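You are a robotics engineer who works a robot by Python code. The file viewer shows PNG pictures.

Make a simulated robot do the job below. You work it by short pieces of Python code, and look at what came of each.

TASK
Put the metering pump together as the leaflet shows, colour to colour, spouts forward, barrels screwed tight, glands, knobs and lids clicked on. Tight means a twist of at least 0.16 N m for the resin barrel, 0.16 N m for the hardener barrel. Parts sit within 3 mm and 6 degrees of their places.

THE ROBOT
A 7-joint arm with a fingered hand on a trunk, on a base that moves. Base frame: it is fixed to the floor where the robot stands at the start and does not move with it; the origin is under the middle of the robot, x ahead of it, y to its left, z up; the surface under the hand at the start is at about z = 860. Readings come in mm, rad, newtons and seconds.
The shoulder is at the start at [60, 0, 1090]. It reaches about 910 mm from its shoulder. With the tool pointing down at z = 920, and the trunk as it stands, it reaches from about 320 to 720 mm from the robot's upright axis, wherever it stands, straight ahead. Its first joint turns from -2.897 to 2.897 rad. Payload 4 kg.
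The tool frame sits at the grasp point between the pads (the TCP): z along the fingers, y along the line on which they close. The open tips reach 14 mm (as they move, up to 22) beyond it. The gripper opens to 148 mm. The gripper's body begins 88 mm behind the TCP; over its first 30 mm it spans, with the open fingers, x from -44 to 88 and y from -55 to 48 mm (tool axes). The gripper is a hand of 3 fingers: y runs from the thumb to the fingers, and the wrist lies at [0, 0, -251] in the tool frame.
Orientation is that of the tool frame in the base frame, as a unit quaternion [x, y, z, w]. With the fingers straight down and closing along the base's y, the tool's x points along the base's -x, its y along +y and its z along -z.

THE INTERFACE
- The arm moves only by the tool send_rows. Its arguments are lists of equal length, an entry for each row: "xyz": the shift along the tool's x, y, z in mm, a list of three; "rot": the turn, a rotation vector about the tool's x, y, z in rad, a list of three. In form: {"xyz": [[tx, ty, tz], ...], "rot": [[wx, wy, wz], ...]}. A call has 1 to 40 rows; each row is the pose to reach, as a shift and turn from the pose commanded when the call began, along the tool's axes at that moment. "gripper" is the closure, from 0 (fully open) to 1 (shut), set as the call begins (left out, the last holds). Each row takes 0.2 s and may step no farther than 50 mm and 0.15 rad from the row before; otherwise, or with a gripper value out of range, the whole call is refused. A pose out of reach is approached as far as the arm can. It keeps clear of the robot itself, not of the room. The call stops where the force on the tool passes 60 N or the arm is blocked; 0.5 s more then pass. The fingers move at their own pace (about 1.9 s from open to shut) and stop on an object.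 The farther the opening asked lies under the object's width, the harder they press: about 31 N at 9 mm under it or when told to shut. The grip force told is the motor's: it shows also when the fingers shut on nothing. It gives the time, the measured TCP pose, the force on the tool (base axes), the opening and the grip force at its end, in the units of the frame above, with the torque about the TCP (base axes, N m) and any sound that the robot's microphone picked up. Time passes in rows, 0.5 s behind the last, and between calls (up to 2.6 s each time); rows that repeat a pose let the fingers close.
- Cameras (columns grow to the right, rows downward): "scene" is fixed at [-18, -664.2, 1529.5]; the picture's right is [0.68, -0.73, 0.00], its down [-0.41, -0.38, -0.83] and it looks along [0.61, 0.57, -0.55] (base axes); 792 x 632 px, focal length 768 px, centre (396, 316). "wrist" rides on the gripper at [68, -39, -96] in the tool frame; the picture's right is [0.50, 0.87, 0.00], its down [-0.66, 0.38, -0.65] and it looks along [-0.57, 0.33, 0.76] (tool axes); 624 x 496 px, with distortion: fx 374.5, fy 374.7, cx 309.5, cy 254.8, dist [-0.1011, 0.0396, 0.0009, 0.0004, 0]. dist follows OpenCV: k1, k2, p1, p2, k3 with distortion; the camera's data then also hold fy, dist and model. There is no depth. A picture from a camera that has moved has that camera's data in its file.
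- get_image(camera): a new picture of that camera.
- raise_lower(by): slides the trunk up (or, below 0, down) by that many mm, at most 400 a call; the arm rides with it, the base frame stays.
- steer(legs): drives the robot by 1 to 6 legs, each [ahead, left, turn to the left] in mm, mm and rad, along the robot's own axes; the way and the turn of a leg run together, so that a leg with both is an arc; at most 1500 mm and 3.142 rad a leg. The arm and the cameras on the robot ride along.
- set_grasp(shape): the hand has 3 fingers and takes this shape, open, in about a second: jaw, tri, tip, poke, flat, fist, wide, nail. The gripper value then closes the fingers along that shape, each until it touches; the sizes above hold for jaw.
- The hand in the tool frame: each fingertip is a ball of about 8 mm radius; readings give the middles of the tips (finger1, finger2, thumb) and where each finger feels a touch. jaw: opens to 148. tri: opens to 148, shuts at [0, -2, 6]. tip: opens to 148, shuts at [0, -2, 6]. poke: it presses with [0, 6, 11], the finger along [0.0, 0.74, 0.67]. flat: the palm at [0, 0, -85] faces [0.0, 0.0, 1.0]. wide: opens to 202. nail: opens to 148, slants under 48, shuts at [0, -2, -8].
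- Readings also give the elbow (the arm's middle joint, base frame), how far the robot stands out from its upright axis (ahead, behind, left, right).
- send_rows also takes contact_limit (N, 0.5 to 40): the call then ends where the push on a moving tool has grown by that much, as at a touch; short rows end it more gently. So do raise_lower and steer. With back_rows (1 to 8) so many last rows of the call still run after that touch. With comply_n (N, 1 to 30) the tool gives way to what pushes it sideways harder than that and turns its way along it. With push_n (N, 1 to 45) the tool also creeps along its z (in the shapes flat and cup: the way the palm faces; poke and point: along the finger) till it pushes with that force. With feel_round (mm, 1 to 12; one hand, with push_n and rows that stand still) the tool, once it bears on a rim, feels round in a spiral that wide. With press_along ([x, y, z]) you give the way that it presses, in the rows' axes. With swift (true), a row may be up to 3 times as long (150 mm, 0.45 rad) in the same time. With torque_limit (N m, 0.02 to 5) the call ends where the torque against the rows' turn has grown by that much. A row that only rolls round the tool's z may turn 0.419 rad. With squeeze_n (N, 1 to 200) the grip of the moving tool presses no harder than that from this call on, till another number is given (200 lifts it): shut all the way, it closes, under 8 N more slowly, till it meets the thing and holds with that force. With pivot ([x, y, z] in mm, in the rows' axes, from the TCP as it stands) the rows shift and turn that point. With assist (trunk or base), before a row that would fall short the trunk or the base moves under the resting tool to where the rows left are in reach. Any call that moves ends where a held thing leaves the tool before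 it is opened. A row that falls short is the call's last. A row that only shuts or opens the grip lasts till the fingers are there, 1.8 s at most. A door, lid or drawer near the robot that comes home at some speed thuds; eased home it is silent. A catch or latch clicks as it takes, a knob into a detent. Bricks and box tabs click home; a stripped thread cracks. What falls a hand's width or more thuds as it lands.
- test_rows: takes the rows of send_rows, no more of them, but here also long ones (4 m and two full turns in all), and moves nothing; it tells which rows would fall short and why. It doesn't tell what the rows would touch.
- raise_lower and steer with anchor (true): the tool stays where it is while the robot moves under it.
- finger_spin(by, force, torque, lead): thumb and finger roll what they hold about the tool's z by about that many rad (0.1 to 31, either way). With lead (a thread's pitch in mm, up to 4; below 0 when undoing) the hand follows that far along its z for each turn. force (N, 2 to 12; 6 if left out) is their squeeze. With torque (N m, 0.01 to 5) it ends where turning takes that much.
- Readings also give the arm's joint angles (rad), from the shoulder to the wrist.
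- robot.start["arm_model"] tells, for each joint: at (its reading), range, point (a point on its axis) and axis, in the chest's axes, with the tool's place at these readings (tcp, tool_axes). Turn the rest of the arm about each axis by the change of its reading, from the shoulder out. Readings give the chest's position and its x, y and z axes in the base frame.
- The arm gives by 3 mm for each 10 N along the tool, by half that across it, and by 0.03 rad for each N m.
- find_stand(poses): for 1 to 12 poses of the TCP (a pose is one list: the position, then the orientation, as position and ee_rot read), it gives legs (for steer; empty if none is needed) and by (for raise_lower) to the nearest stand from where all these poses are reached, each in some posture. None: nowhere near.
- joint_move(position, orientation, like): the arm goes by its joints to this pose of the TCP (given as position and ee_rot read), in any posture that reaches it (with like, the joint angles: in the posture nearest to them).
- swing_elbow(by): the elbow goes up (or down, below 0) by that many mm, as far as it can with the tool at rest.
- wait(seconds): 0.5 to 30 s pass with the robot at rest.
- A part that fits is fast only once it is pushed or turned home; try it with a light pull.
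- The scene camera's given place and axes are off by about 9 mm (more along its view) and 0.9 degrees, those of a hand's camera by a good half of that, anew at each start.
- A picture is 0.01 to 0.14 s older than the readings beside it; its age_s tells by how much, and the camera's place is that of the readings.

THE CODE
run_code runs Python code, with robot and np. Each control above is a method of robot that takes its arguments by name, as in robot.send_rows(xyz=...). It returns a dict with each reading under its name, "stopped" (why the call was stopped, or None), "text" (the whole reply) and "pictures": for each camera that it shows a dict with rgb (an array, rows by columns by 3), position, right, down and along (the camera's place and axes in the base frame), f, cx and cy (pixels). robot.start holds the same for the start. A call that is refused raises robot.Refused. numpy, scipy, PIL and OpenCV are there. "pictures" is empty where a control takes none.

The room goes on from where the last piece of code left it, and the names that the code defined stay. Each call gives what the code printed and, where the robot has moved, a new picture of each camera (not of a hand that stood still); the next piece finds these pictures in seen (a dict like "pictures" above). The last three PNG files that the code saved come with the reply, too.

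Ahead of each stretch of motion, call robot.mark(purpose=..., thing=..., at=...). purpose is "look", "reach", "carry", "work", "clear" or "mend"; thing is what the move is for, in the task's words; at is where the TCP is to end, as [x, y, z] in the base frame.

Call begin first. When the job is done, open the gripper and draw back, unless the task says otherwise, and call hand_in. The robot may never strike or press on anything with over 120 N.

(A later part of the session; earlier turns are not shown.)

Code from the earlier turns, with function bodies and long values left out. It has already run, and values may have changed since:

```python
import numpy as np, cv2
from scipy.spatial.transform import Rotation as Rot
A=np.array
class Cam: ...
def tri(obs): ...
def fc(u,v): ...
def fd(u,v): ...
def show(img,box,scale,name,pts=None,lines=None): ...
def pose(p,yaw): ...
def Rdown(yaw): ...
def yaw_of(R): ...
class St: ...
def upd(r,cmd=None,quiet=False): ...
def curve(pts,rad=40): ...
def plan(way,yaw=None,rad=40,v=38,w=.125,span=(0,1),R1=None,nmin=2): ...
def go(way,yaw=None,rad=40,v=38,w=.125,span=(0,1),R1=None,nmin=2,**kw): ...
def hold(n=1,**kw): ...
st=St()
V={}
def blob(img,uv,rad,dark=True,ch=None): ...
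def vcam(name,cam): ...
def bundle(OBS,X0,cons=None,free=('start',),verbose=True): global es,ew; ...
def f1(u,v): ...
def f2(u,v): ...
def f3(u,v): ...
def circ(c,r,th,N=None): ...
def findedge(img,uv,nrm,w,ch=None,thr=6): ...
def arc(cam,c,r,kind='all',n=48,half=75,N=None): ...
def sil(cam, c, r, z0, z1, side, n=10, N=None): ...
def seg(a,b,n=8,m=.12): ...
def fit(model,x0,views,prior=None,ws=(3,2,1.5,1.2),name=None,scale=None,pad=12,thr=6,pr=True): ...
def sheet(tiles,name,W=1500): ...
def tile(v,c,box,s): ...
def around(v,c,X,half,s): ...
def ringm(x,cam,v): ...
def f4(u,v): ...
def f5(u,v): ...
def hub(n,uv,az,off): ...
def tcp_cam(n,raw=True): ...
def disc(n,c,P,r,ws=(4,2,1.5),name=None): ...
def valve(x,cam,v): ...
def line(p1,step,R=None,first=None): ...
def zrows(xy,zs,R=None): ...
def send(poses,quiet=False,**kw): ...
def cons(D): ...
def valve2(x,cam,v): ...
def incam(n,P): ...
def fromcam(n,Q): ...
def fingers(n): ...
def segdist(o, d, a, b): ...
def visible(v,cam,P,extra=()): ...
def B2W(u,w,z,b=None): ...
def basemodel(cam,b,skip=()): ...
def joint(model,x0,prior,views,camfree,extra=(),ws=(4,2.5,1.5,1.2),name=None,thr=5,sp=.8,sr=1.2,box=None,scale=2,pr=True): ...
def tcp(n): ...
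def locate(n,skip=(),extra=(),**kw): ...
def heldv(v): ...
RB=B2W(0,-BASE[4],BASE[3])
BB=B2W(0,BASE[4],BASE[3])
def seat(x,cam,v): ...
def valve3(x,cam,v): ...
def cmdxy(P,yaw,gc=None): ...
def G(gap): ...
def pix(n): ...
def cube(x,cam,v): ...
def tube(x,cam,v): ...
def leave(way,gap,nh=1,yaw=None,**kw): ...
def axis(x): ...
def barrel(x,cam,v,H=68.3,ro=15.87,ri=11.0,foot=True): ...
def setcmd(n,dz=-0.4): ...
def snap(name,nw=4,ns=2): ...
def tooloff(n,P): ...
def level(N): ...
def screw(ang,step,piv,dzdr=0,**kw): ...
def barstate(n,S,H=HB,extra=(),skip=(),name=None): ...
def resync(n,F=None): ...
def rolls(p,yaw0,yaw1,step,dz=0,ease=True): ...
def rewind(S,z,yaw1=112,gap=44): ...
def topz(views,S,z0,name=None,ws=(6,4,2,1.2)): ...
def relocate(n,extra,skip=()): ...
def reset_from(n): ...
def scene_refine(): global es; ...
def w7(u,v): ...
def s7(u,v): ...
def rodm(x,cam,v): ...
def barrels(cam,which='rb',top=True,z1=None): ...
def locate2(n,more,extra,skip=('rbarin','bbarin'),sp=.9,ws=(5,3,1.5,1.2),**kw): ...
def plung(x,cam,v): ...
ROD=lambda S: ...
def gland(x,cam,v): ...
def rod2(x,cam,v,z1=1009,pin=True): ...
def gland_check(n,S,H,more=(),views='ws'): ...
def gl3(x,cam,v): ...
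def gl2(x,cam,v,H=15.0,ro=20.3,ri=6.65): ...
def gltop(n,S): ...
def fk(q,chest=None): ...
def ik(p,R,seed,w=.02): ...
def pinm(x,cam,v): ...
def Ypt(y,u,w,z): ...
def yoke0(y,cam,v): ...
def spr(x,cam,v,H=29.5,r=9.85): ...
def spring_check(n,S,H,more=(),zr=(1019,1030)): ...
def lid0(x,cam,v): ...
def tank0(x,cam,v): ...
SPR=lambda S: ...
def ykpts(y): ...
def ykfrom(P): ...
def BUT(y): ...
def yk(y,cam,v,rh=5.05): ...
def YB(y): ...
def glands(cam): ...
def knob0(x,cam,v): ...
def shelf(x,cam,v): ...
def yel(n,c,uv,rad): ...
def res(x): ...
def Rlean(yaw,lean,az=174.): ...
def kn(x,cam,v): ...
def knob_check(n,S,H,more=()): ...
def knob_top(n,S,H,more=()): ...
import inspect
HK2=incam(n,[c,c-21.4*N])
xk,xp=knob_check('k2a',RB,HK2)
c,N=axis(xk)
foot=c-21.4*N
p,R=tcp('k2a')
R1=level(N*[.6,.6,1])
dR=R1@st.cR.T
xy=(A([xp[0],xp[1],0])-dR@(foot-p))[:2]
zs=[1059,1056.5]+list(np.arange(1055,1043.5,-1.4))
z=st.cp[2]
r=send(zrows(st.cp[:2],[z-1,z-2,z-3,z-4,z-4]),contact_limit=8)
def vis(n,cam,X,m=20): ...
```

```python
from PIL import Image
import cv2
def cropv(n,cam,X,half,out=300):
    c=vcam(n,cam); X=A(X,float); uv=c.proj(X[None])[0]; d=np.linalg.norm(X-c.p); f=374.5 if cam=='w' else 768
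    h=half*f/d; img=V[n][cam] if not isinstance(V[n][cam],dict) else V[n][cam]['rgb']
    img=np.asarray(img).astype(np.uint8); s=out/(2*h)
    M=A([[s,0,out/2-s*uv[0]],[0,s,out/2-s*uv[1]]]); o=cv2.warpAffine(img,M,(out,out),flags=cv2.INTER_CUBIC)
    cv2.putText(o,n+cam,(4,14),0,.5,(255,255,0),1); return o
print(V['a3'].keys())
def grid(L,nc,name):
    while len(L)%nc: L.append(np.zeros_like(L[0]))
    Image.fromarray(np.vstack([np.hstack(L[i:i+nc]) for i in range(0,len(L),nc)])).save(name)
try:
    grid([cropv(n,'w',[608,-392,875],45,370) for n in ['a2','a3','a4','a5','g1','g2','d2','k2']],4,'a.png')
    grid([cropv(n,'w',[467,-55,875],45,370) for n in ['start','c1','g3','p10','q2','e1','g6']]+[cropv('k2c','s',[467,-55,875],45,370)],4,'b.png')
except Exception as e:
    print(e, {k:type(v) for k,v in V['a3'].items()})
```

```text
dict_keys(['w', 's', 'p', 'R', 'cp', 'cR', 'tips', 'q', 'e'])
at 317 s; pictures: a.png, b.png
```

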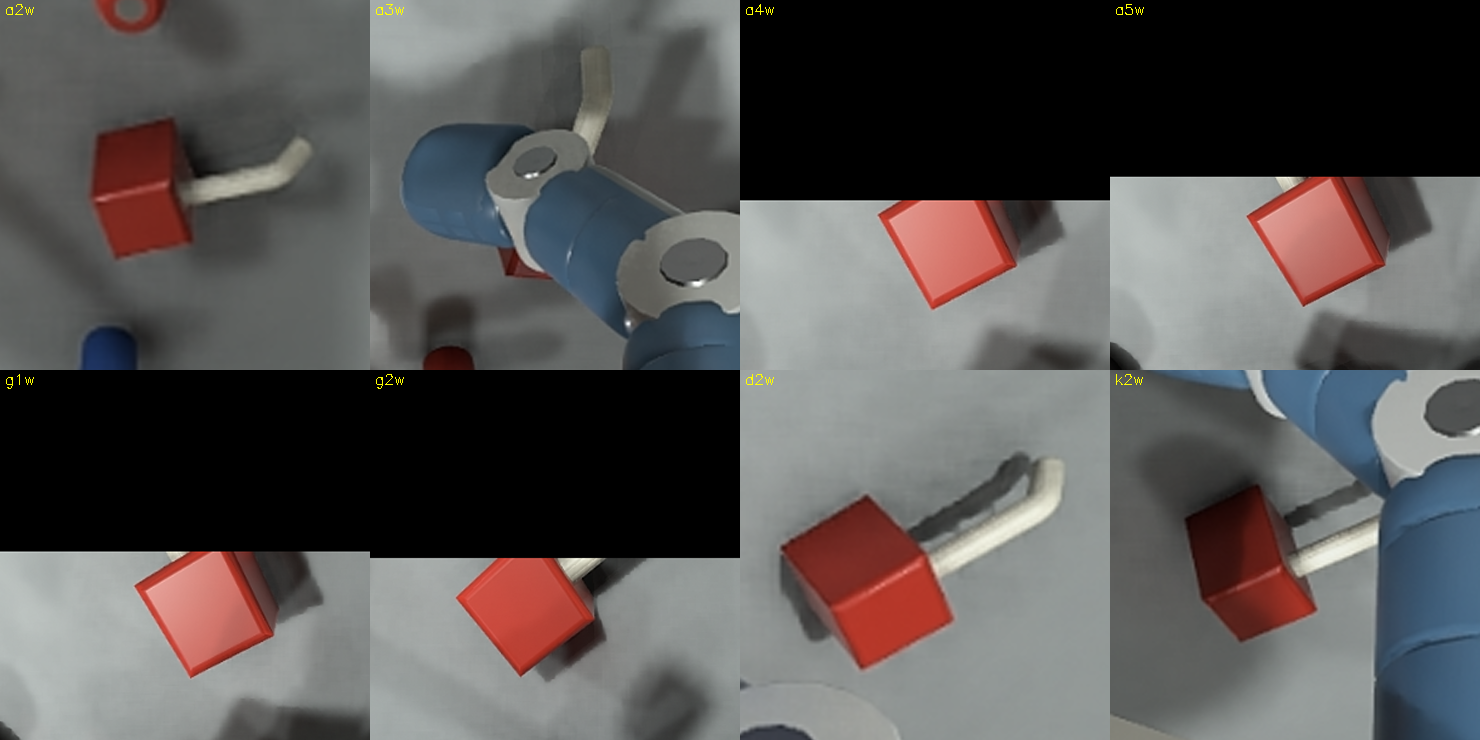

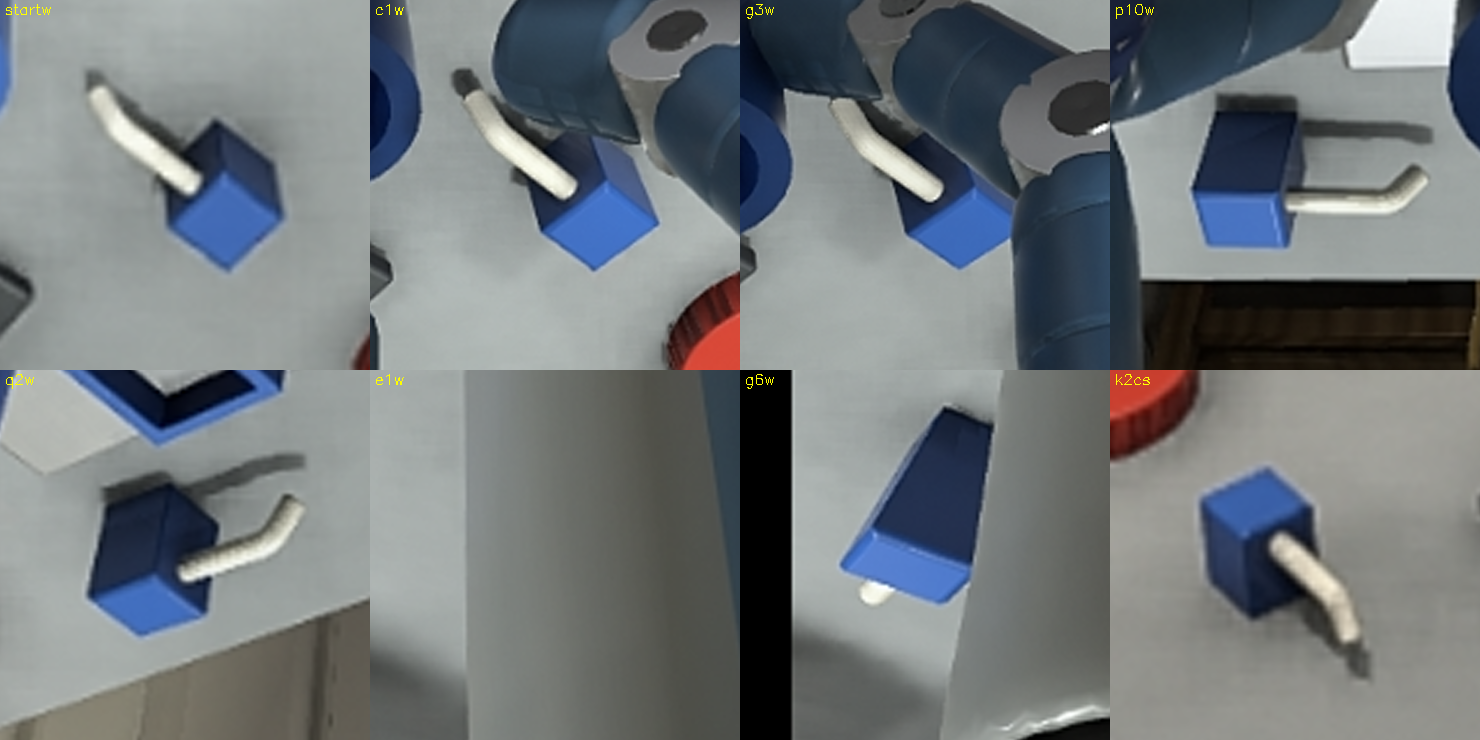

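```python
SD=dict(a=9.95,h=26.5,z0=6.0,L1=36.,z1=9.,L2=45.,z2=19.,r=2.9)
def spR(x):
    return Rot.from_rotvec(A([-x[5],x[4],0])*1e-3).as_matrix()@Rot.from_euler('z',x[3]).as_matrix()
def spout_edges(x,cam,D,tube=True,bottom=True):
    R=spR(x); c=A(x[:3],float); a,h=D['a'],D['h']
    W=lambda p:c+R@A(p,float)
    cp=(cam.p-c)@R
    cs=[(1,1),(-1,1),(-1,-1),(1,-1)]; fn=[(0,1),(-1,0),(0,-1),(1,0)]   # face i between corner i and i+1
    visf=[(cp[0]*n[0]+cp[1]*n[1])>a for n in fn]
    L=[]
    for i in range(4):
        p,q=cs[i],cs[(i+1)%4]
        P,Q=A([a*p[0],a*p[1],0]),A([a*q[0],a*q[1],0])
        if not visf[i]: L.append(seg(W(P+.1*(Q-P)),W(P+.9*(Q-P)),12))
        elif bottom: L.append(seg(W(P+.1*(Q-P)-[0,0,h]),W(P+.9*(Q-P)-[0,0,h]),12))
        if visf[i]!=visf[i-1]: L.append(seg(W(P-[0,0,2]),W(P-[0,0,h-2]),14))
    if tube:
        pts=[W([a,0,-D['z0']]),W([D['L1'],0,-D['z1']]),W([D['L2'],0,-D['z2']])]
        for P,Q,t0,t1 in((pts[0],pts[1],.15,.9),(pts[1],pts[2],.25,.85)):
            d=(Q-P)/np.linalg.norm(Q-P); n=np.cross(d,P-cam.p); n/=np.linalg.norm(n)
            for s in(1,-1): L.append(seg(P+t0*(Q-P)+s*D['r']*n,P+t1*(Q-P)+s*D['r']*n,12))
    return L
def spout(x,cam,v): return spout_edges(x,cam,SD)
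def spoutD(x,cam,v):
    D=dict(zip(['a','h','z0','L1','z1','L2','z2','r'],x[6:])); return spout_edges(x,cam,D)
def draw(n,cam,model,x,X,half=45,out=370):
    c=vcam(n,cam); o=cropv(n,cam,X,half,out); uv0=c.proj(A(X,float)[None])[0]; d=np.linalg.norm(A(X)-c.p); f=374.5 if cam=='w' else 768; s=out/(2*half*f/d)
    for l in model(x,c,n):
        for u in (c.proj(A(l))-uv0)*s+out/2: cv2.circle(o,(int(u[0]),int(u[1])),1,(0,255,0),-1)
    return o
xr=[604.2,-401.4,885.2,np.radians(61),0,0]
xb=[467,-45,885.2,np.radians(-92),0,0]
grid([draw(n,'w',spout,xr,[608,-392,875]) for n in ['a2','d2','k2']]+[draw('k2c','s',spout,xr,[608,-392,875])]+[draw(n,'w',spout,xb,[467,-55,875]) for n in ['start','c1','p10']]+[draw('k2c','s',spout,xb,[467,-55,875])],4,'a.png')
```

```text
at 317 s; pictures: a.png
```

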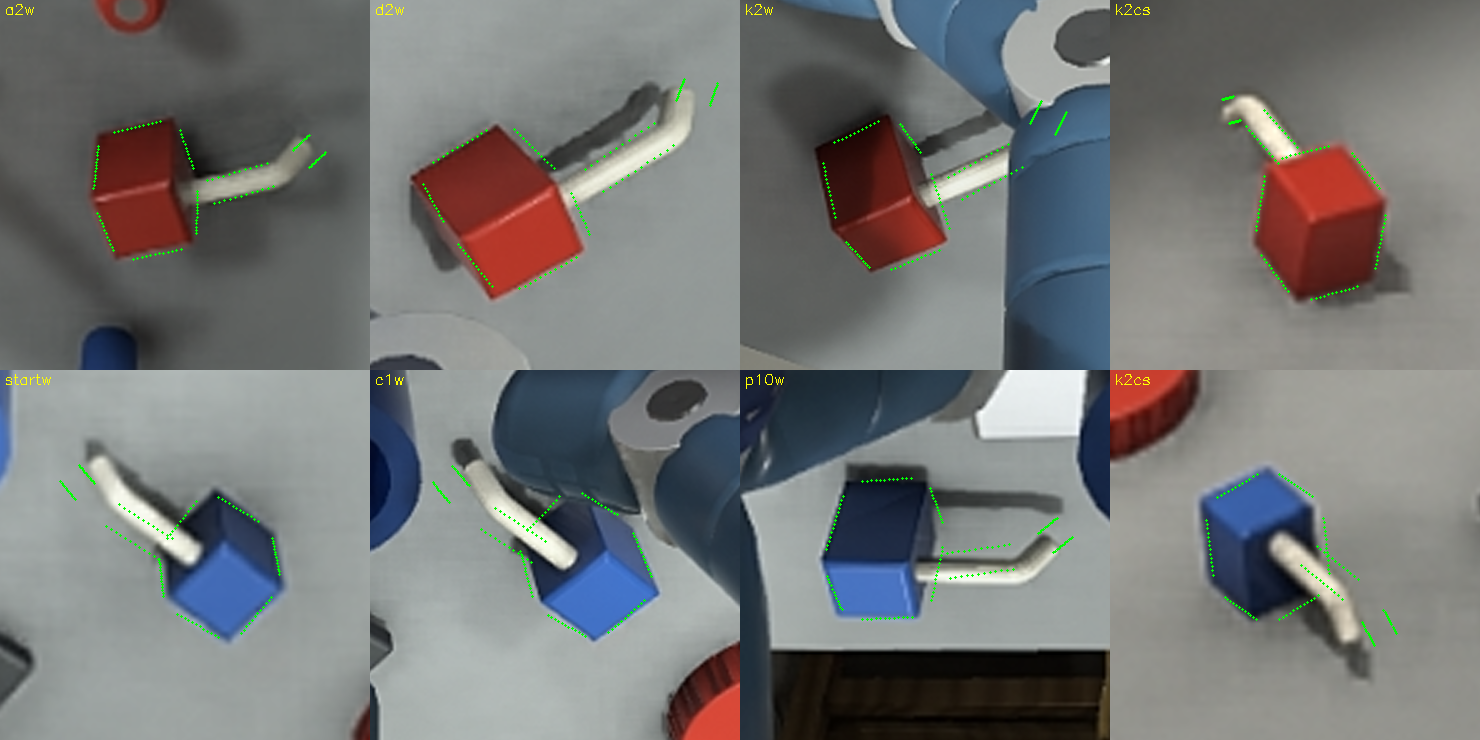

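```python
D0=[9.5,26.5,6,33,9,42,19,2.7]
xb0=[467,-43,885.2,np.radians(-99),0,0]
vb=[('start','w'),('c1','w'),('p10','w'),('q2','w'),('k2c','s')]
xbD=joint(spoutD,xb0+D0,[3,3,2,.2,0,0,1,2,3,4,3,4,3,1],vb,[],ws=(6,4,3,2,1.5,1.2),thr=4)
xr0=[603.5,-402,885.2,np.radians(61),0,0]
vr=[('a2','w'),('d2','w'),('k2','w'),('k2c','s')]
xrD=joint(spoutD,xr0+list(xbD[6:]),[3,3,2,.2,0,0,1,2,3,4,3,4,3,1],vr,[],ws=(6,4,3,2,1.5,1.2),thr=4)
print(np.degrees(xbD[3]),np.degrees(xrD[3]))
grid([draw(n,c,spoutD,xrD,[608,-392,875]) for n,c in vr]+[draw(n,c,spoutD,xbD,[467,-55,875]) for n,c in vb if n!='q2'],4,'a.png')
```

```text
joint [466.43 -43.82 884.78  -1.73   9.88  25.85   6.81  34.33   7.17  42.15  19.05   2.91] sd [0.04 0.05 0.09 0.   0.03 0.13 0.19 0.32 0.18 1.78 2.69 0.03] med 0.10 in 0.91 n 462
joint [ 603.86 -402.21  884.41    1.09    9.56   25.98    5.43   32.56    4.56   43.36   18.52    2.26] sd [0.06 0.04 0.09 0.   0.03 0.15 0.22 0.28 0.22 2.01 2.6  0.03] med 0.24 in 0.75 n 374
-98.96656324616298 62.382756337738506
at 317 s; pictures: a.png
```

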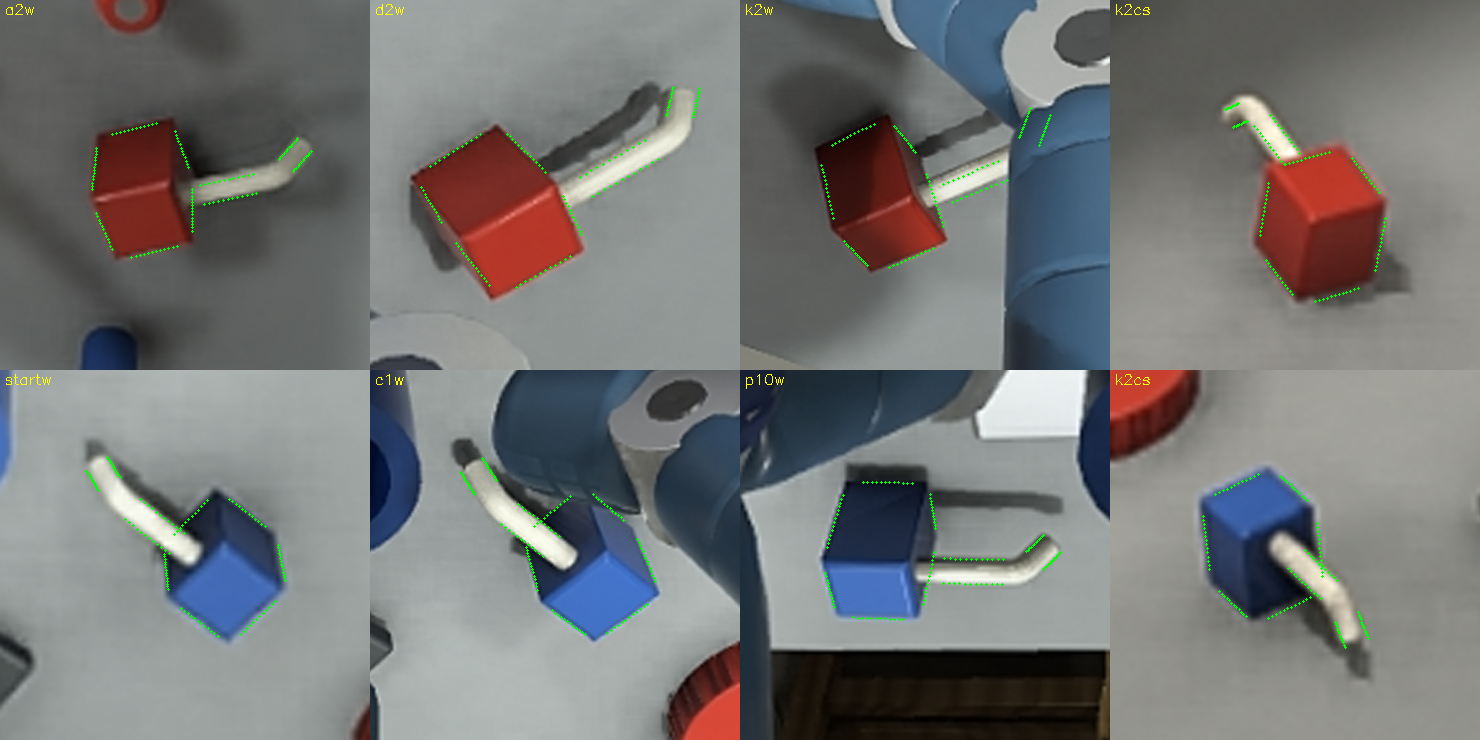

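```python
SD=dict(a=9.95,h=26.,z0=7.0,L1=34.3,z1=7.,L2=42.,z2=19.,r=2.95)
def handmodel(rt):
    # spheres (centre in tool frame, radius, name)
    rk=np.interp(rt,[14,26,37,50],[45,53,58,62]); rh=rt+13
    S=[]
    for nm,az in(('f1',30),('f2',150),('th',270)):
        d=A([np.cos(np.radians(az)),np.sin(np.radians(az)),0]); z=A([0,0,1.])
        J=[(rt*d+5.3*z,8.5),(rh*d-9*z,11.),(rk*d-41*z,13.),(36*d-86*z,13.)]
        for k in range(3):
            for t in np.linspace(0,1,7): S.append((J[k][0]*(1-t)+J[k+1][0]*t,J[k][1]*(1-t)+J[k+1][1]*t,nm+str(k)))
    for zz,rr in((-90,48),(-100,48),(-110,46),(-120,43),(-135,38),(-160,37),(-190,37),(-220,42),(-251,45)):
        for a in np.arange(0,360,15): S.append((A([(rr-4)*np.cos(np.radians(a)),(rr-4)*np.sin(np.radians(a)),zz]),4.,'palm'))
    S.append((A([71,-41,-101.]),20.,'cam')); S.append((A([52,-30,-104.]),12.,'cam'))
    return A([s[0] for s in S]),A([s[1] for s in S]),[s[2] for s in S]
def drawhand(n,half=130,out=700):
    p,R=tcp(n); tips=A(V[n]['tips']); rt=np.linalg.norm(tips[:,:2],axis=1).mean()
    C,Rr,_=handmodel(rt); C=C@R.T+p; X=p-R[:,2]*60
    c=vcam(n,'s'); o=cropv(n,'s',X,half,out); uv0=c.proj(X[None])[0]; s=out/(2*half*768/np.linalg.norm(X-c.p))
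    for q,r_ in list(zip(C,Rr))[::1]:
        u=(c.proj(q[None])[0]-uv0)*s+out/2; rr=r_*768/((q-c.p)@c.R[:,2])*s
        if r_==4.: cv2.circle(o,(int(u[0]),int(u[1])),1,(255,0,0),-1)
        elif r_ in(8.5,11.,13.,20.,12.): cv2.circle(o,(int(u[0]),int(u[1])),int(rr),(0,255,0),1)
    print(n,rt); return o
grid([drawhand(n) for n in ['k2g','k2']],2,'a.png')
grid([drawhand(n) for n in ['g10','q6']],2,'b.png')
```

```text
k2g 16.51094480866955
k2 26.102813567967527
g10 19.00563526689594
q6 20.431981778456198
at 317 s; pictures: a.png, b.png
```

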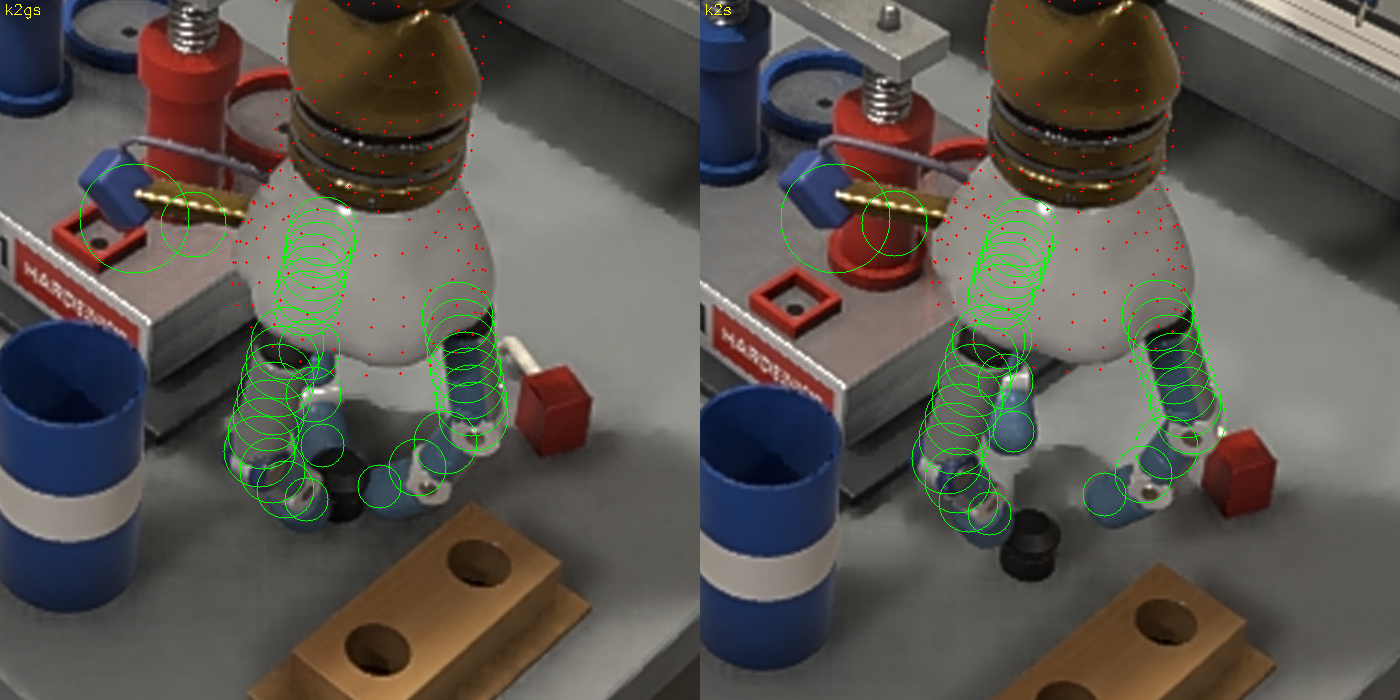

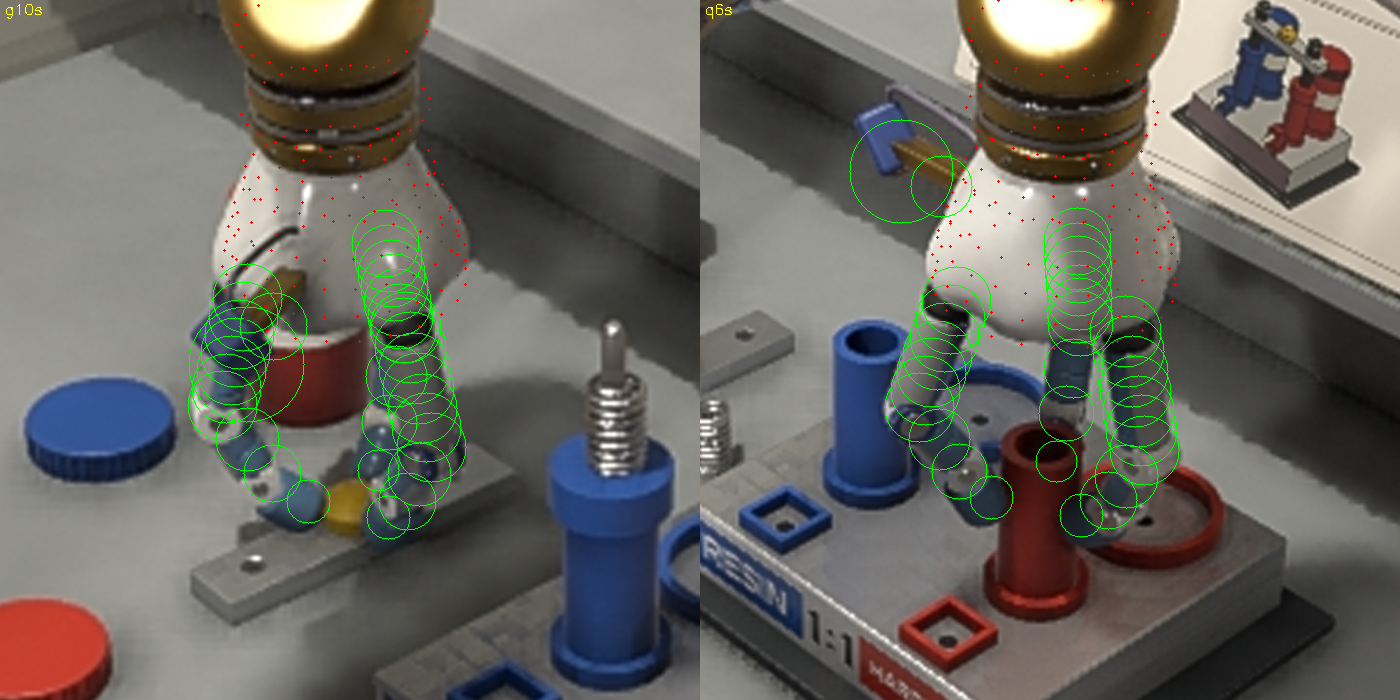

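```python
def handmodel(rt):
    rk=np.interp(rt,[14,26,37,50],[45,53,58,62]); rh=rt+14
    S=[]
    for nm,az in(('f1',30),('f2',150),('th',270)):
        d=A([np.cos(np.radians(az)),np.sin(np.radians(az)),0]); z=A([0,0,1.])
        J=[(rt*d+5.3*z,8.5),(rh*d-5*z,12.),(rk*d-41*z,13.),(36*d-86*z,13.)]
        for k in range(3):
            for t in np.linspace(0,1,7): S.append((J[k][0]*(1-t)+J[k+1][0]*t,J[k][1]*(1-t)+J[k+1][1]*t,nm+str(k)))
    for zz,rr in((-90,48),(-100,48),(-110,46),(-120,43),(-135,38),(-160,37),(-190,37),(-220,42),(-251,45)):
        for a in np.arange(0,360,10): S.append((A([(rr-4)*np.cos(np.radians(a)),(rr-4)*np.sin(np.radians(a)),zz]),4.,'palm'))
    S.append((A([75,-43,-103.]),20.,'cam')); S.append((A([52,-30,-106.]),10.,'cam'))
    return A([s[0] for s in S]),A([s[1] for s in S]),[s[2] for s in S]
TH=np.radians(-6.02); EU=A([np.cos(TH),np.sin(TH),0]); EW=A([-np.sin(TH),np.cos(TH),0]); M0=A([(RB[0]+BB[0])/2,(RB[1]+BB[1])/2,0])
def UW(u,w,z): return M0+u*EU+w*EW+[0,0,z]
def dcyl(P,c,r,z0,z1):
    d=np.stack([np.hypot(P[:,0]-c[0],P[:,1]-c[1])-r,np.abs(P[:,2]-(z0+z1)/2)-(z1-z0)/2],1)
    return np.linalg.norm(np.maximum(d,0),axis=1)+np.minimum(d.max(1),0)
def dbox(P,c,hx,hy,z0,z1,th=TH):
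    q=P[:,:2]-A(c[:2]); u=q@[np.cos(th),np.sin(th)]; w=q@[-np.sin(th),np.cos(th)]
    d=np.stack([np.abs(u)-hx,np.abs(w)-hy,np.abs(P[:,2]-(z0+z1)/2)-(z1-z0)/2],1)
    return np.linalg.norm(np.maximum(d,0),axis=1)+np.minimum(d.max(1),0)
OBS={}
for nm,S_ in(('r',RB),('b',BB)):
    OBS[nm+'barrel']=lambda P,S_=S_:np.minimum(dcyl(P,S_,16,905,976),dcyl(P,S_,20.5,905,914))
    OBS[nm+'gland']=lambda P,S_=S_:dcyl(P,S_,20.3,968,983.2)
    OBS[nm+'spring']=lambda P,S_=S_:dcyl(P,S_,10,983,1014)
    OBS[nm+'knob']=lambda P,S_=S_:dcyl(P,S_,12,1025,1048)
OBS['yoke']=lambda P:np.minimum(dbox(P,M0,14,68,1014.7,1024.7),dcyl(P,M0,14,1024,1036))
OBS['base']=lambda P:dbox(P,UW(15,0,0),92,95,858,905.7)
OBS['table']=lambda P:P[:,2]-858.3
OBS['shelf']=lambda P:np.minimum(dbox(P,[744.5+100,0],100/np.hypot(1,.11),700,991,1004,-np.arctan(.11)),dbox(P,[744.5+105,0],100/np.hypot(1,.11),700,1004,1300,-np.arctan(.11)))
OBS['btank0']=lambda P:dcyl(P,[430.4,-300.8],27,858,953.5)
OBS['rtank0']=lambda P:dcyl(P,[685.2,111.3],27,858,953.5)
OBS['stand']=lambda P:dbox(P,[480,-428],62,36,858,883,0)
def clear(p,R,rt,obs=None,k=4):
    C,Rr,Nm=handmodel(rt); C=C@R.T+p; out=[]
    for nm,f in (OBS if obs is None else obs).items():
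        d=f(C)-Rr; i=d.argmin(); out.append((round(float(d[i]),1),nm,Nm[i]))
    return sorted(out)[:k]
RSQ=UW(-47.97,-47.92,905.67); BSQ=UW(-47.97,47.92,905.67); print(RSQ,BSQ)
def spgrasp(top,az,lean,side,depth,rho=0):
    # top: centre of cube top; az: tube azimuth (deg); lean toward tube, side toward the fingers
    yaw=az-180+rho
    f=A([np.cos(np.radians(az)),np.sin(np.radians(az)),0]); s=A([np.cos(np.radians(az-90)),np.sin(np.radians(az-90)),0])
    v=f*np.radians(lean)+s*np.radians(side)
    R=Rot.from_rotvec(np.cross([0,0,1.],v)).as_matrix()@Rdown(yaw)
    c=A(top,float)-[0,0,depth]
    p=c-R@A([-0.5,-2.5,5.3]); return p,R
for S_ in(RSQ,BSQ):
  for lean,side in((12,0),(15,0),(12,6),(15,6),(15,10),(18,6),(18,10)):
    p,R=spgrasp(S_+[0,0,26],173.98,lean,side,8)
    tips=A([[19.5*np.cos(a),19.5*np.sin(a),5.3] for a in np.radians([30,150,270])])@R.T+p
    print(lean,side,(S_[2]+26-tips[:,2]).round(1),clear(p,R,24),clear(p+[0,0,15],R,20,k=2))
```

```text
[ 531.38 -231.32  905.67] [ 541.44 -136.    905.67]
12 0 [11.6  4.6  8.1] [(-2.3, 'rgland', 'f21'), (0.3, 'rbarrel', 'f20'), (4.9, 'yoke', 'f22'), (5.0, 'base', 'f10')] [(-2.8, 'rgland', 'f21'), (-0.6, 'yoke', 'f22')]
15 0 [12.5  3.8  8.1] [(-1.3, 'rgland', 'f21'), (0.9, 'rbarrel', 'f20'), (4.0, 'base', 'f10'), (8.4, 'yoke', 'f22')] [(-1.8, 'rgland', 'f21'), (1.7, 'yoke', 'f22')]
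12 6 [12.9  5.9  6.3] [(1.2, 'rbarrel', 'f20'), (1.7, 'rgland', 'f21'), (3.5, 'base', 'f10'), (6.2, 'yoke', 'f22')] [(-0.7, 'rgland', 'f21'), (0.1, 'yoke', 'f22')]
15 6 [13.8  5.   6.4] [(1.8, 'rbarrel', 'f20'), (2.3, 'rgland', 'f21'), (2.5, 'base', 'f10'), (9.3, 'yoke', 'f22')] [(0.0, 'rgland', 'f21'), (2.6, 'rbarrel', 'f20')]
15 10 [14.6  5.9  5.2] [(1.5, 'base', 'f10'), (2.3, 'rbarrel', 'f20'), (4.8, 'rgland', 'f21'), (10.3, 'yoke', 'f22')] [(1.4, 'rgland', 'f21'), (3.0, 'rbarrel', 'f20')]
18 6 [14.6  4.2  6.4] [(1.4, 'base', 'f10'), (2.4, 'rbarrel', 'f20'), (3.2, 'rgland', 'f21'), (12.6, 'yoke', 'f22')] [(1.0, 'rgland', 'f21'), (3.3, 'rbarrel', 'f20')]
18 10 [15.4  5.1  5.3] [(0.4, 'base', 'f10'), (2.9, 'rbarrel', 'f20'), (5.5, 'rgland', 'f21'), (13.6, 'yoke', 'f22')] [(2.2, 'rgland', 'f21'), (3.7, 'rbarrel', 'f20')]
12 0 [11.6  4.6  8.1] [(-2.3, 'bgland', 'f21'), (0.3, 'bbarrel', 'f20'), (5.0, 'base', 'f10'), (5.1, 'yoke', 'f22')] [(-2.8, 'bgland', 'f21'), (0.3, 'yoke', 'f22')]
15 0 [12.5  3.8  8.1] [(-1.3, 'bgland', 'f21'), (0.9, 'bbarrel', 'f20'), (4.0, 'base', 'f10'), (8.6, 'yoke', 'f22')] [(-1.8, 'bgland', 'f21'), (1.9, 'bbarrel', 'f20')]
12 6 [12.9  5.9  6.3] [(1.2, 'bbarrel', 'f20'), (1.7, 'bgland', 'f21'), (3.5, 'base', 'f10'), (7.2, 'yoke', 'palm')] [(-0.7, 'bgland', 'f21'), (2.0, 'bbarrel', 'f20')]
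15 6 [13.8  5.   6.4] [(1.8, 'bbarrel', 'f20'), (2.3, 'bgland', 'f21'), (2.5, 'base', 'f10'), (12.0, 'yoke', 'f22')] [(0.0, 'bgland', 'f21'), (2.6, 'bbarrel', 'f20')]
15 10 [14.6  5.9  5.2] [(1.5, 'base', 'f10'), (2.2, 'bbarrel', 'f20'), (4.8, 'bgland', 'f21'), (12.4, 'yoke', 'palm')] [(1.4, 'bgland', 'f21'), (3.0, 'bbarrel', 'f20')]
18 6 [14.6  4.2  6.4] [(1.4, 'base', 'f10'), (2.4, 'bbarrel', 'f20'), (3.2, 'bgland', 'f21'), (15.2, 'yoke', 'f22')] [(1.0, 'bgland', 'f21'), (3.3, 'bbarrel', 'f20')]
18 10 [15.4  5.1  5.3] [(0.4, 'base', 'f10'), (2.9, 'bbarrel', 'f20'), (5.5, 'bgland', 'f21'), (17.9, 'yoke', 'palm')] [(2.2, 'bgland', 'f21'), (3.7, 'bbarrel', 'f20')]
at 317 s; pictures: none, as the robot has not moved
```

```python
GP=dict(lean=14,side=8,depth=6.2,rho=3)
XR=A([603.9,-402.2,884.3,np.radians(62.0),0,0]); XB=A([466.4,-43.8,884.4,np.radians(-99),0,0])
def pathclear(poses,rt,skip=(),k=3):
    ob={a:b for a,b in OBS.items() if a not in skip}; best={}
    for i,(p,R) in enumerate(poses):
        for d,nm,part in clear(A(p),R,rt,ob,k=20):
            if nm not in best or d<best[nm][0]: best[nm]=(d,nm,part,i)
    return sorted(best.values())[:k]
pg,Rg=spgrasp(XR[:3],62.0,**GP); print(pg, clear(pg,Rg,25))
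pp,Rp=spgrasp(RSQ+[0,0,26],173.98,**GP); print(pp,clear(pp,Rp,23),clear(pp+[0,0,11],Rp,19.5))
pre=pg+[0,0,30]
way=[[st.cp[0],st.cp[1],1082],[596,-375,1060],[pre[0],pre[1],980],pre]
P=plan(way,R1=Rg,span=(0.2,0.9)); print(len(P),pathclear(P[3:],26,k=6))
print(go(way,R1=Rg,span=(0.2,0.9),test=True)['text'][:400])
```

```text
[ 607.56 -402.06  882.7 ] [(-1.4, 'shelf', 'palm'), (3.9, 'table', 'f10'), (22.6, 'stand', 'th0'), (38.3, 'rgland', 'cam')]
[ 529.88 -227.97  930.07] [(3.9, 'rbarrel', 'f20'), (4.4, 'base', 'f10'), (5.3, 'rgland', 'f21'), (9.2, 'yoke', 'f22')] [(3.3, 'rgland', 'f21'), (4.4, 'rbarrel', 'f20'), (4.8, 'yoke', 'f22'), (15.1, 'rknob', 'palm')]
12 [(-1.4, 'shelf', 'palm', 6), (29.5, 'rknob', 'f10', 0), (33.6, 'table', 'f10', 8), (34.3, 'yoke', 'cam', 6), (39.7, 'stand', 'th0', 8), (40.9, 'rgland', 'cam', 8)]
every row is in reach
fingertips at the last pose, as now bent (base frame): [[619.0, -395.0, 905.0], [608.0, -420.0, 911.0], [592.0, -396.0, 911.0]]
every row is in reach
fingertips at the last pose, as now bent (base frame): [[619.0, -395.0, 905.0], [608.0, -420.0, 911.0], [592.0, -396.0, 911.0]]
at 317 s; pictures: scene, wrist
```

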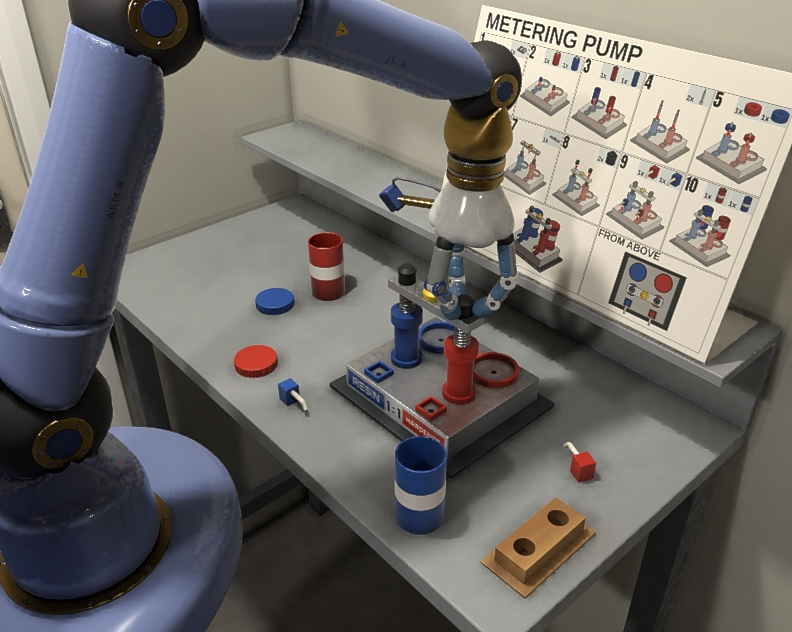

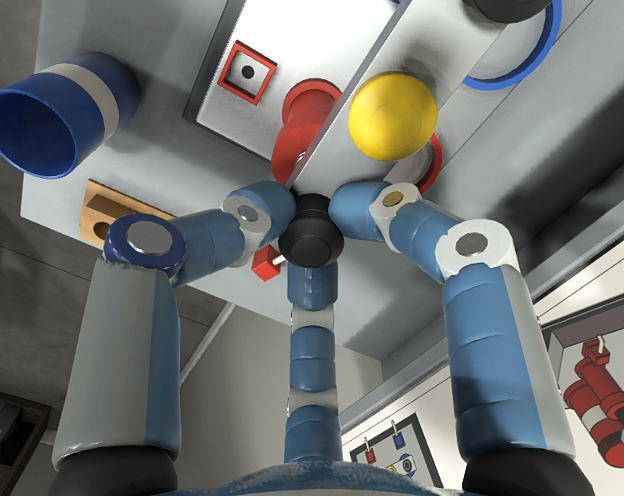

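```python
c=vcam('k2c','s')
img=np.asarray(V['k2g']['s']['rgb'] if isinstance(V['k2g']['s'],dict) else V['k2g']['s']).astype(np.uint8)
Image.fromarray(cv2.resize(img[0:400,432:792],None,fx=3,fy=3,interpolation=cv2.INTER_CUBIC)).save('a.png')
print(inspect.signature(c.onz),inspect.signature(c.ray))
B=c.onz(A([707.,359.]),1004); print(B)
e=A([.11,1,0]); e/=np.linalg.norm(e); nb=A([e[1],-e[0],0])
for ang in(0,10,15,20,25,30):
    up=A([0,0,1.])*np.cos(np.radians(ang))+nb*np.sin(np.radians(ang))
    print(ang,c.proj(A([np.ravel(B)+up*t for t in(100,200,250,300)])).round(0).tolist())
```

```text
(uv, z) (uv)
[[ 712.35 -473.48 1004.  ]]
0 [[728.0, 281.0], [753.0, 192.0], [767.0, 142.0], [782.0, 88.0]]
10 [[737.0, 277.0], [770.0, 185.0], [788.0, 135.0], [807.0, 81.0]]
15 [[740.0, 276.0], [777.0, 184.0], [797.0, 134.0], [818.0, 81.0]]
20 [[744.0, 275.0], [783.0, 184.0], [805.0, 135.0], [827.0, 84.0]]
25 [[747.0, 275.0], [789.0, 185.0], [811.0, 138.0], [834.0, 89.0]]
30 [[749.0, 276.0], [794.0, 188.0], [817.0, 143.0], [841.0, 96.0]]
at 317 s; pictures: a.png
```

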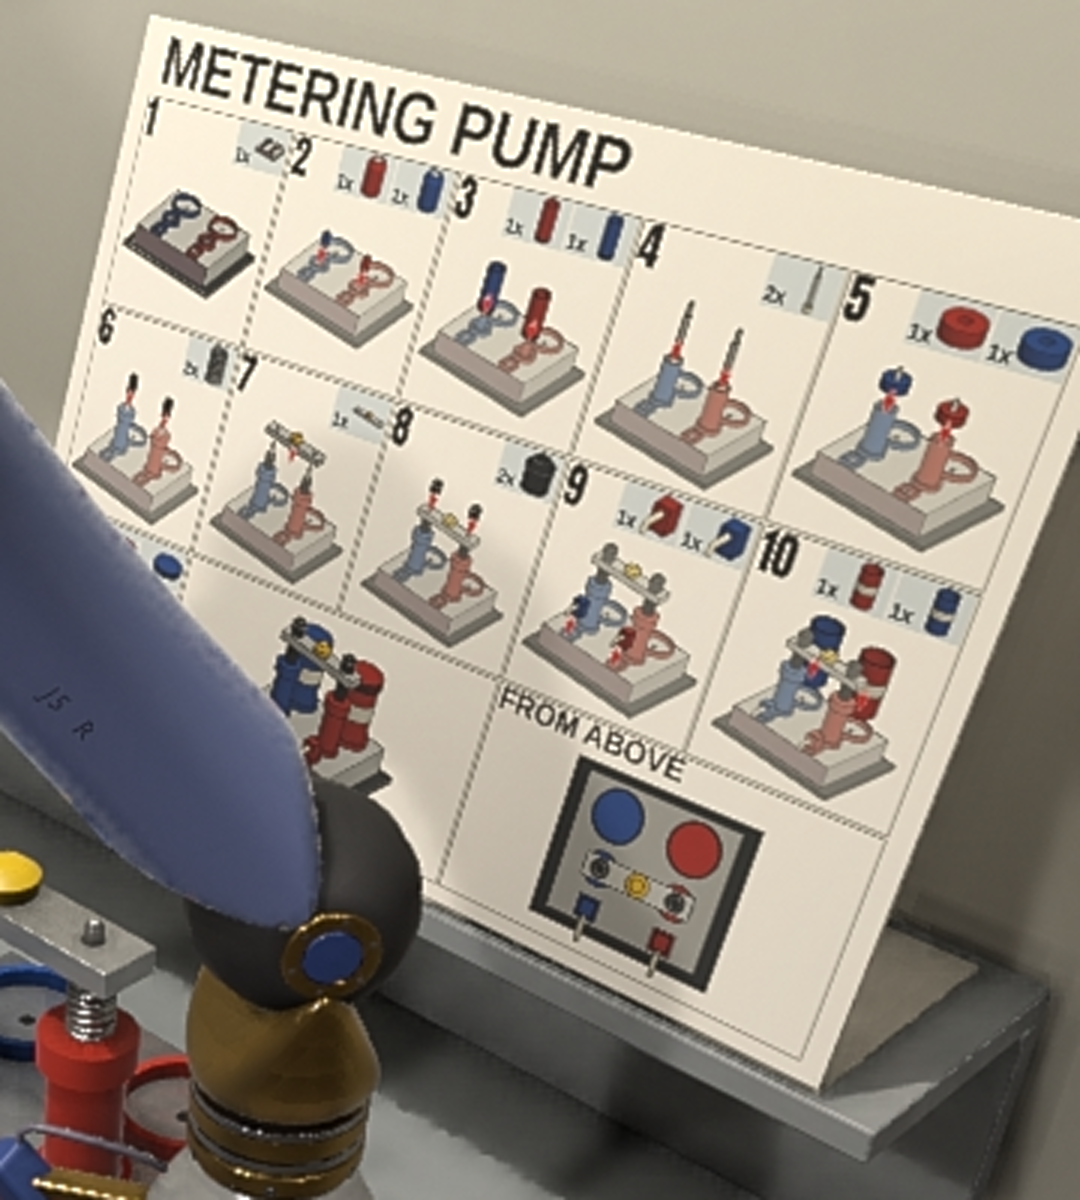

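```python
OBS['shelf']=lambda P:dbox(P,[744.5+100,0],100/np.hypot(1,.11),700,991,1004,-np.arctan(.11))
OBS['leaflet']=lambda P:np.where(P[:,2]>1000,((750+.11*P[:,1]-P[:,0])/np.hypot(1,.11))*np.cos(np.radians(15))+(P[:,2]-1004)*np.sin(np.radians(15)),99.)
print(pathclear(P[3:],26,k=4))
robot.mark(purpose='clear',thing='second knob',at=[float(st.cp[0]),float(st.cp[1]),1082.])
r=send(zrows(st.cp[:2],[st.cp[2]+2,st.cp[2]+2.5]),gripper=G(36))
robot.mark(purpose='reach',thing='red spout',at=[float(v) for v in pg])
way=[[st.cp[0],st.cp[1],1085],[596,-375,1060],[pre[0],pre[1],980],pre]
r=go(way,R1=Rg,span=(0.2,0.9))
snap('w1')
xs=joint(spout,XR,[4,4,0.5,.1,0,0],[('w1','w')],[],ws=(8,5,3,2,1.2),thr=4); print(np.degrees(xs[3]))
grid([draw('w1','w',spout,xs,xs[:3]-[0,0,10],45,600),draw('w1','s',spout,xs,xs[:3]-[0,0,10],45,600)],2,'a.png')
```

```text
[(23.5, 'shelf', 'palm', 7), (27.3, 'leaflet', 'palm', 8), (29.5, 'rknob', 'f10', 0), (33.6, 'table', 'f10', 8)]
t 318.0 p [ 580.7 -236.7 1041.6] yaw -96.0 tilt [14.3 29. ] p-cmd [-0.24 -0.99 -0.7 ] F [0.0, 0.0, 0.9] T [0.01, 0.02, -0.01] gap 25.0 gf 0.1  
   > joints allow a turn about the tool's z of: [4.014, -2.967]
t 321.0 p [ 608. -401.  914.] yaw -115.8 tilt [-146.9  241.7] p-cmd [0.44 1.06 1.3 ] F [0.7, 0.1, 0.4] T [0.02, 0.0, -0.01] gap 37.3 gf 0.1  
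   > joints allow a turn about the tool's z of: [3.491, -3.316]
joint [ 602.73 -402.82  883.63    1.05] sd [0.04 0.16 0.19 0.  ] med 0.07 in 0.99 n 110
60.37671309346575
at 321 s; pictures: scene, wrist, a.png
```

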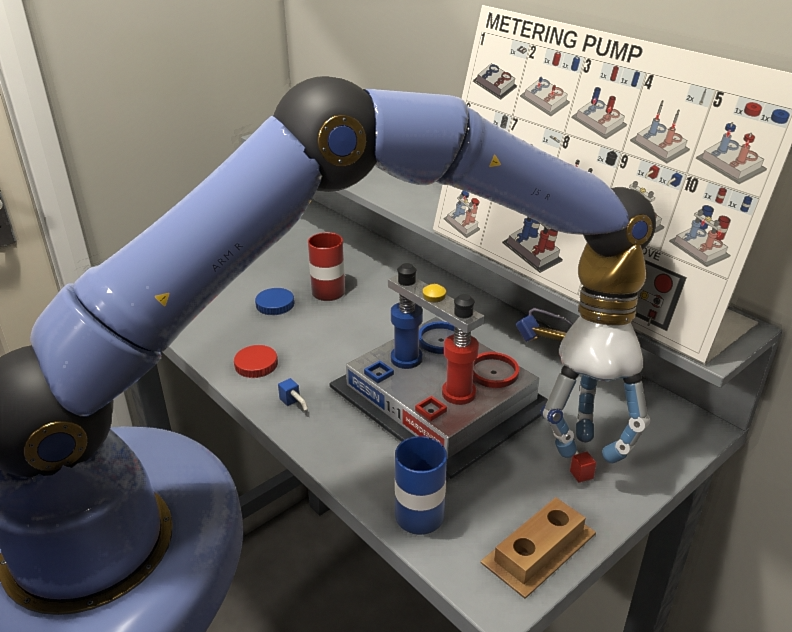

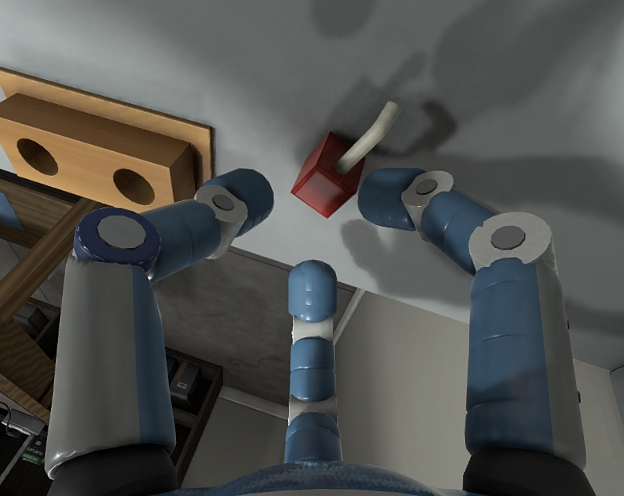

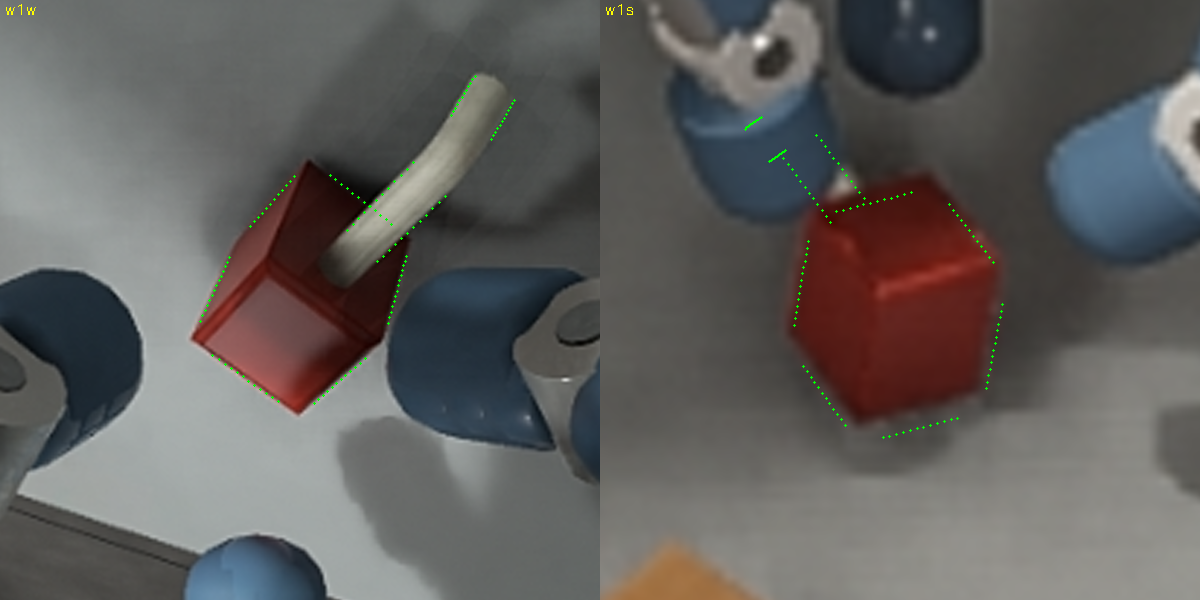

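```python
def dseg(P,a,b):
    t=np.clip((P-a)@(b-a)/((b-a)@(b-a)),0,1); return np.linalg.norm(P-a-t[:,None]*(b-a),axis=1)
def spobs(x):
    R=spR(x); c=A(x[:3]); W=lambda p:c+R@A(p,float)
    return {'cube':lambda P:dbox(P,c,10,10,c[2]-26,c[2],x[3]),'tube':lambda P:np.minimum(dseg(P,W([10,0,-7]),W([34.3,0,-7])),dseg(P,W([34.3,0,-7]),W([42,0,-19])))-3}
def fingers(p,R,rt,w=9.):
    out={}
    for nm,az in(('f1',30),('f2',150),('th',270)):
        d=A([np.cos(np.radians(az)),np.sin(np.radians(az)),0]); z=A([0,0,1.]); rk=np.interp(rt,[14,26,37,50],[45,53,58,62])
        J=[rt*d+5.3*z,(rt+14)*d-5*z,rk*d-41*z]; C=A([J[k]*(1-t)+J[k+1]*t for k in range(2) for t in np.linspace(0,1,9)])
        out[nm]=C@R.T+p
    return out
def fclear(poses,rt,ob,w=9.):
    res={}
    for p,R in poses:
        for nm,C in fingers(p,R,rt).items():
            for k,f in ob.items(): res[(nm,k)]=min(res.get((nm,k),99),round(float(f(C).min()-w),1))
    return {k:v for k,v in res.items() if v<10}
for rho in(0,2,3):
    GP['rho']=rho
    pg,Rg=spgrasp([xs[0],xs[1],884.2],np.degrees(xs[3]),**GP)
    print(rho,pg,fclear([(pg+[0,0,z],Rg) for z in range(0,30,2)],26,spobs(xs)),fclear([(pg,Rg)],19.5,spobs(xs)))
```

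```text
0 [ 606.36 -402.9   882.63] {('f1', 'cube'): 4.1, ('f1', 'tube'): 3.0, ('f2', 'cube'): 4.0, ('th', 'cube'): 4.3} {('f1', 'cube'): -2.1, ('f1', 'tube'): 0.7, ('f2', 'cube'): -2.4, ('th', 'cube'): -2.2, ('th', 'tube'): 7.5}
2 [ 606.38 -402.82  882.61] {('f1', 'cube'): 4.3, ('f1', 'tube'): 2.1, ('f2', 'cube'): 3.8, ('th', 'cube'): 4.3} {('f1', 'cube'): -1.8, ('f1', 'tube'): 0.1, ('f2', 'cube'): -2.6, ('th', 'cube'): -2.2, ('th', 'tube'): 7.8}
3 [ 606.4  -402.78  882.6 ] {('f1', 'cube'): 4.4, ('f1', 'tube'): 1.7, ('f2', 'cube'): 3.8, ('th', 'cube'): 4.3} {('f1', 'cube'): -1.7, ('f1', 'tube'): -0.2, ('f2', 'cube'): -2.6, ('th', 'cube'): -2.2, ('th', 'tube'): 8.0}
at 321 s; pictures: none, as the robot has not moved
```

```python
GP['rho']=1
pg,Rg=spgrasp([xs[0],xs[1],884.2],np.degrees(xs[3]),**GP)
robot.mark(purpose='reach',thing='red spout',at=[float(v) for v in pg])
r=send(zrows(pg[:2],[pg[2]+d for d in(22,15,9,4.5,1.5,0)],Rg),contact_limit=4)
print(r['stopped'])
if not r['stopped']:
    r=send([(st.cp,st.cR)]*3,gripper=1,squeeze_n=9)
snap('w2')
xs2=joint(spout,xs,[3,3,1,.1,100,100],[('w2','w')],[],ws=(8,5,3,2,1.2),thr=4); print(np.degrees(xs2[3]), V['w2']['tips'])
grid([draw('w2','w',spout,xs2,xs2[:3]-[0,0,10],45,600),draw('w2','s',spout,xs2,xs2[:3]-[0,0,10],45,600)],2,'a.png')
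```

```text
t 322.9 p [ 607.5 -405.1  883.3] yaw -119.5 tilt [-141.5  242.7] p-cmd [ 1.13 -2.24  0.68] F [0.2, 0.6, 0.2] T [0.04, -0.02, -0.02] gap 37.3 gf 0.2  
   > joints allow a turn about the tool's z of: [3.491, -3.491]
None
t 324.5 p [ 607.5 -405.1  883.3] yaw -119.5 tilt [-141.5  242.7] p-cmd [ 1.13 -2.24  0.68] F [-0.4, 0.5, 0.3] T [-0.02, -0.02, -0.01] gap 23.3 gf 8.6  
   > mean force: [0.14, -0.07, -0.03]
   > touch: [[12.6, 7.8, 7.4], [-9.6, 6.3, 4.1], [-0.2, -13.0, 3.8]]
   > joints allow a turn about the tool's z of: [3.491, -3.491]
Traceback (most recent call last):
  File "code117", line 9, in <module>
    xs2=joint(spout,xs,[3,3,1,.1,100,100],[('w2','w')],[],ws=(8,5,3,2,1.2),thr=4); print(np.degrees(xs2[3]), V['w2']['tips'])
TypeError: fingers() missing 2 required positional arguments: 'R' and 'rt'
at 325 s; pictures: scene, wrist
```

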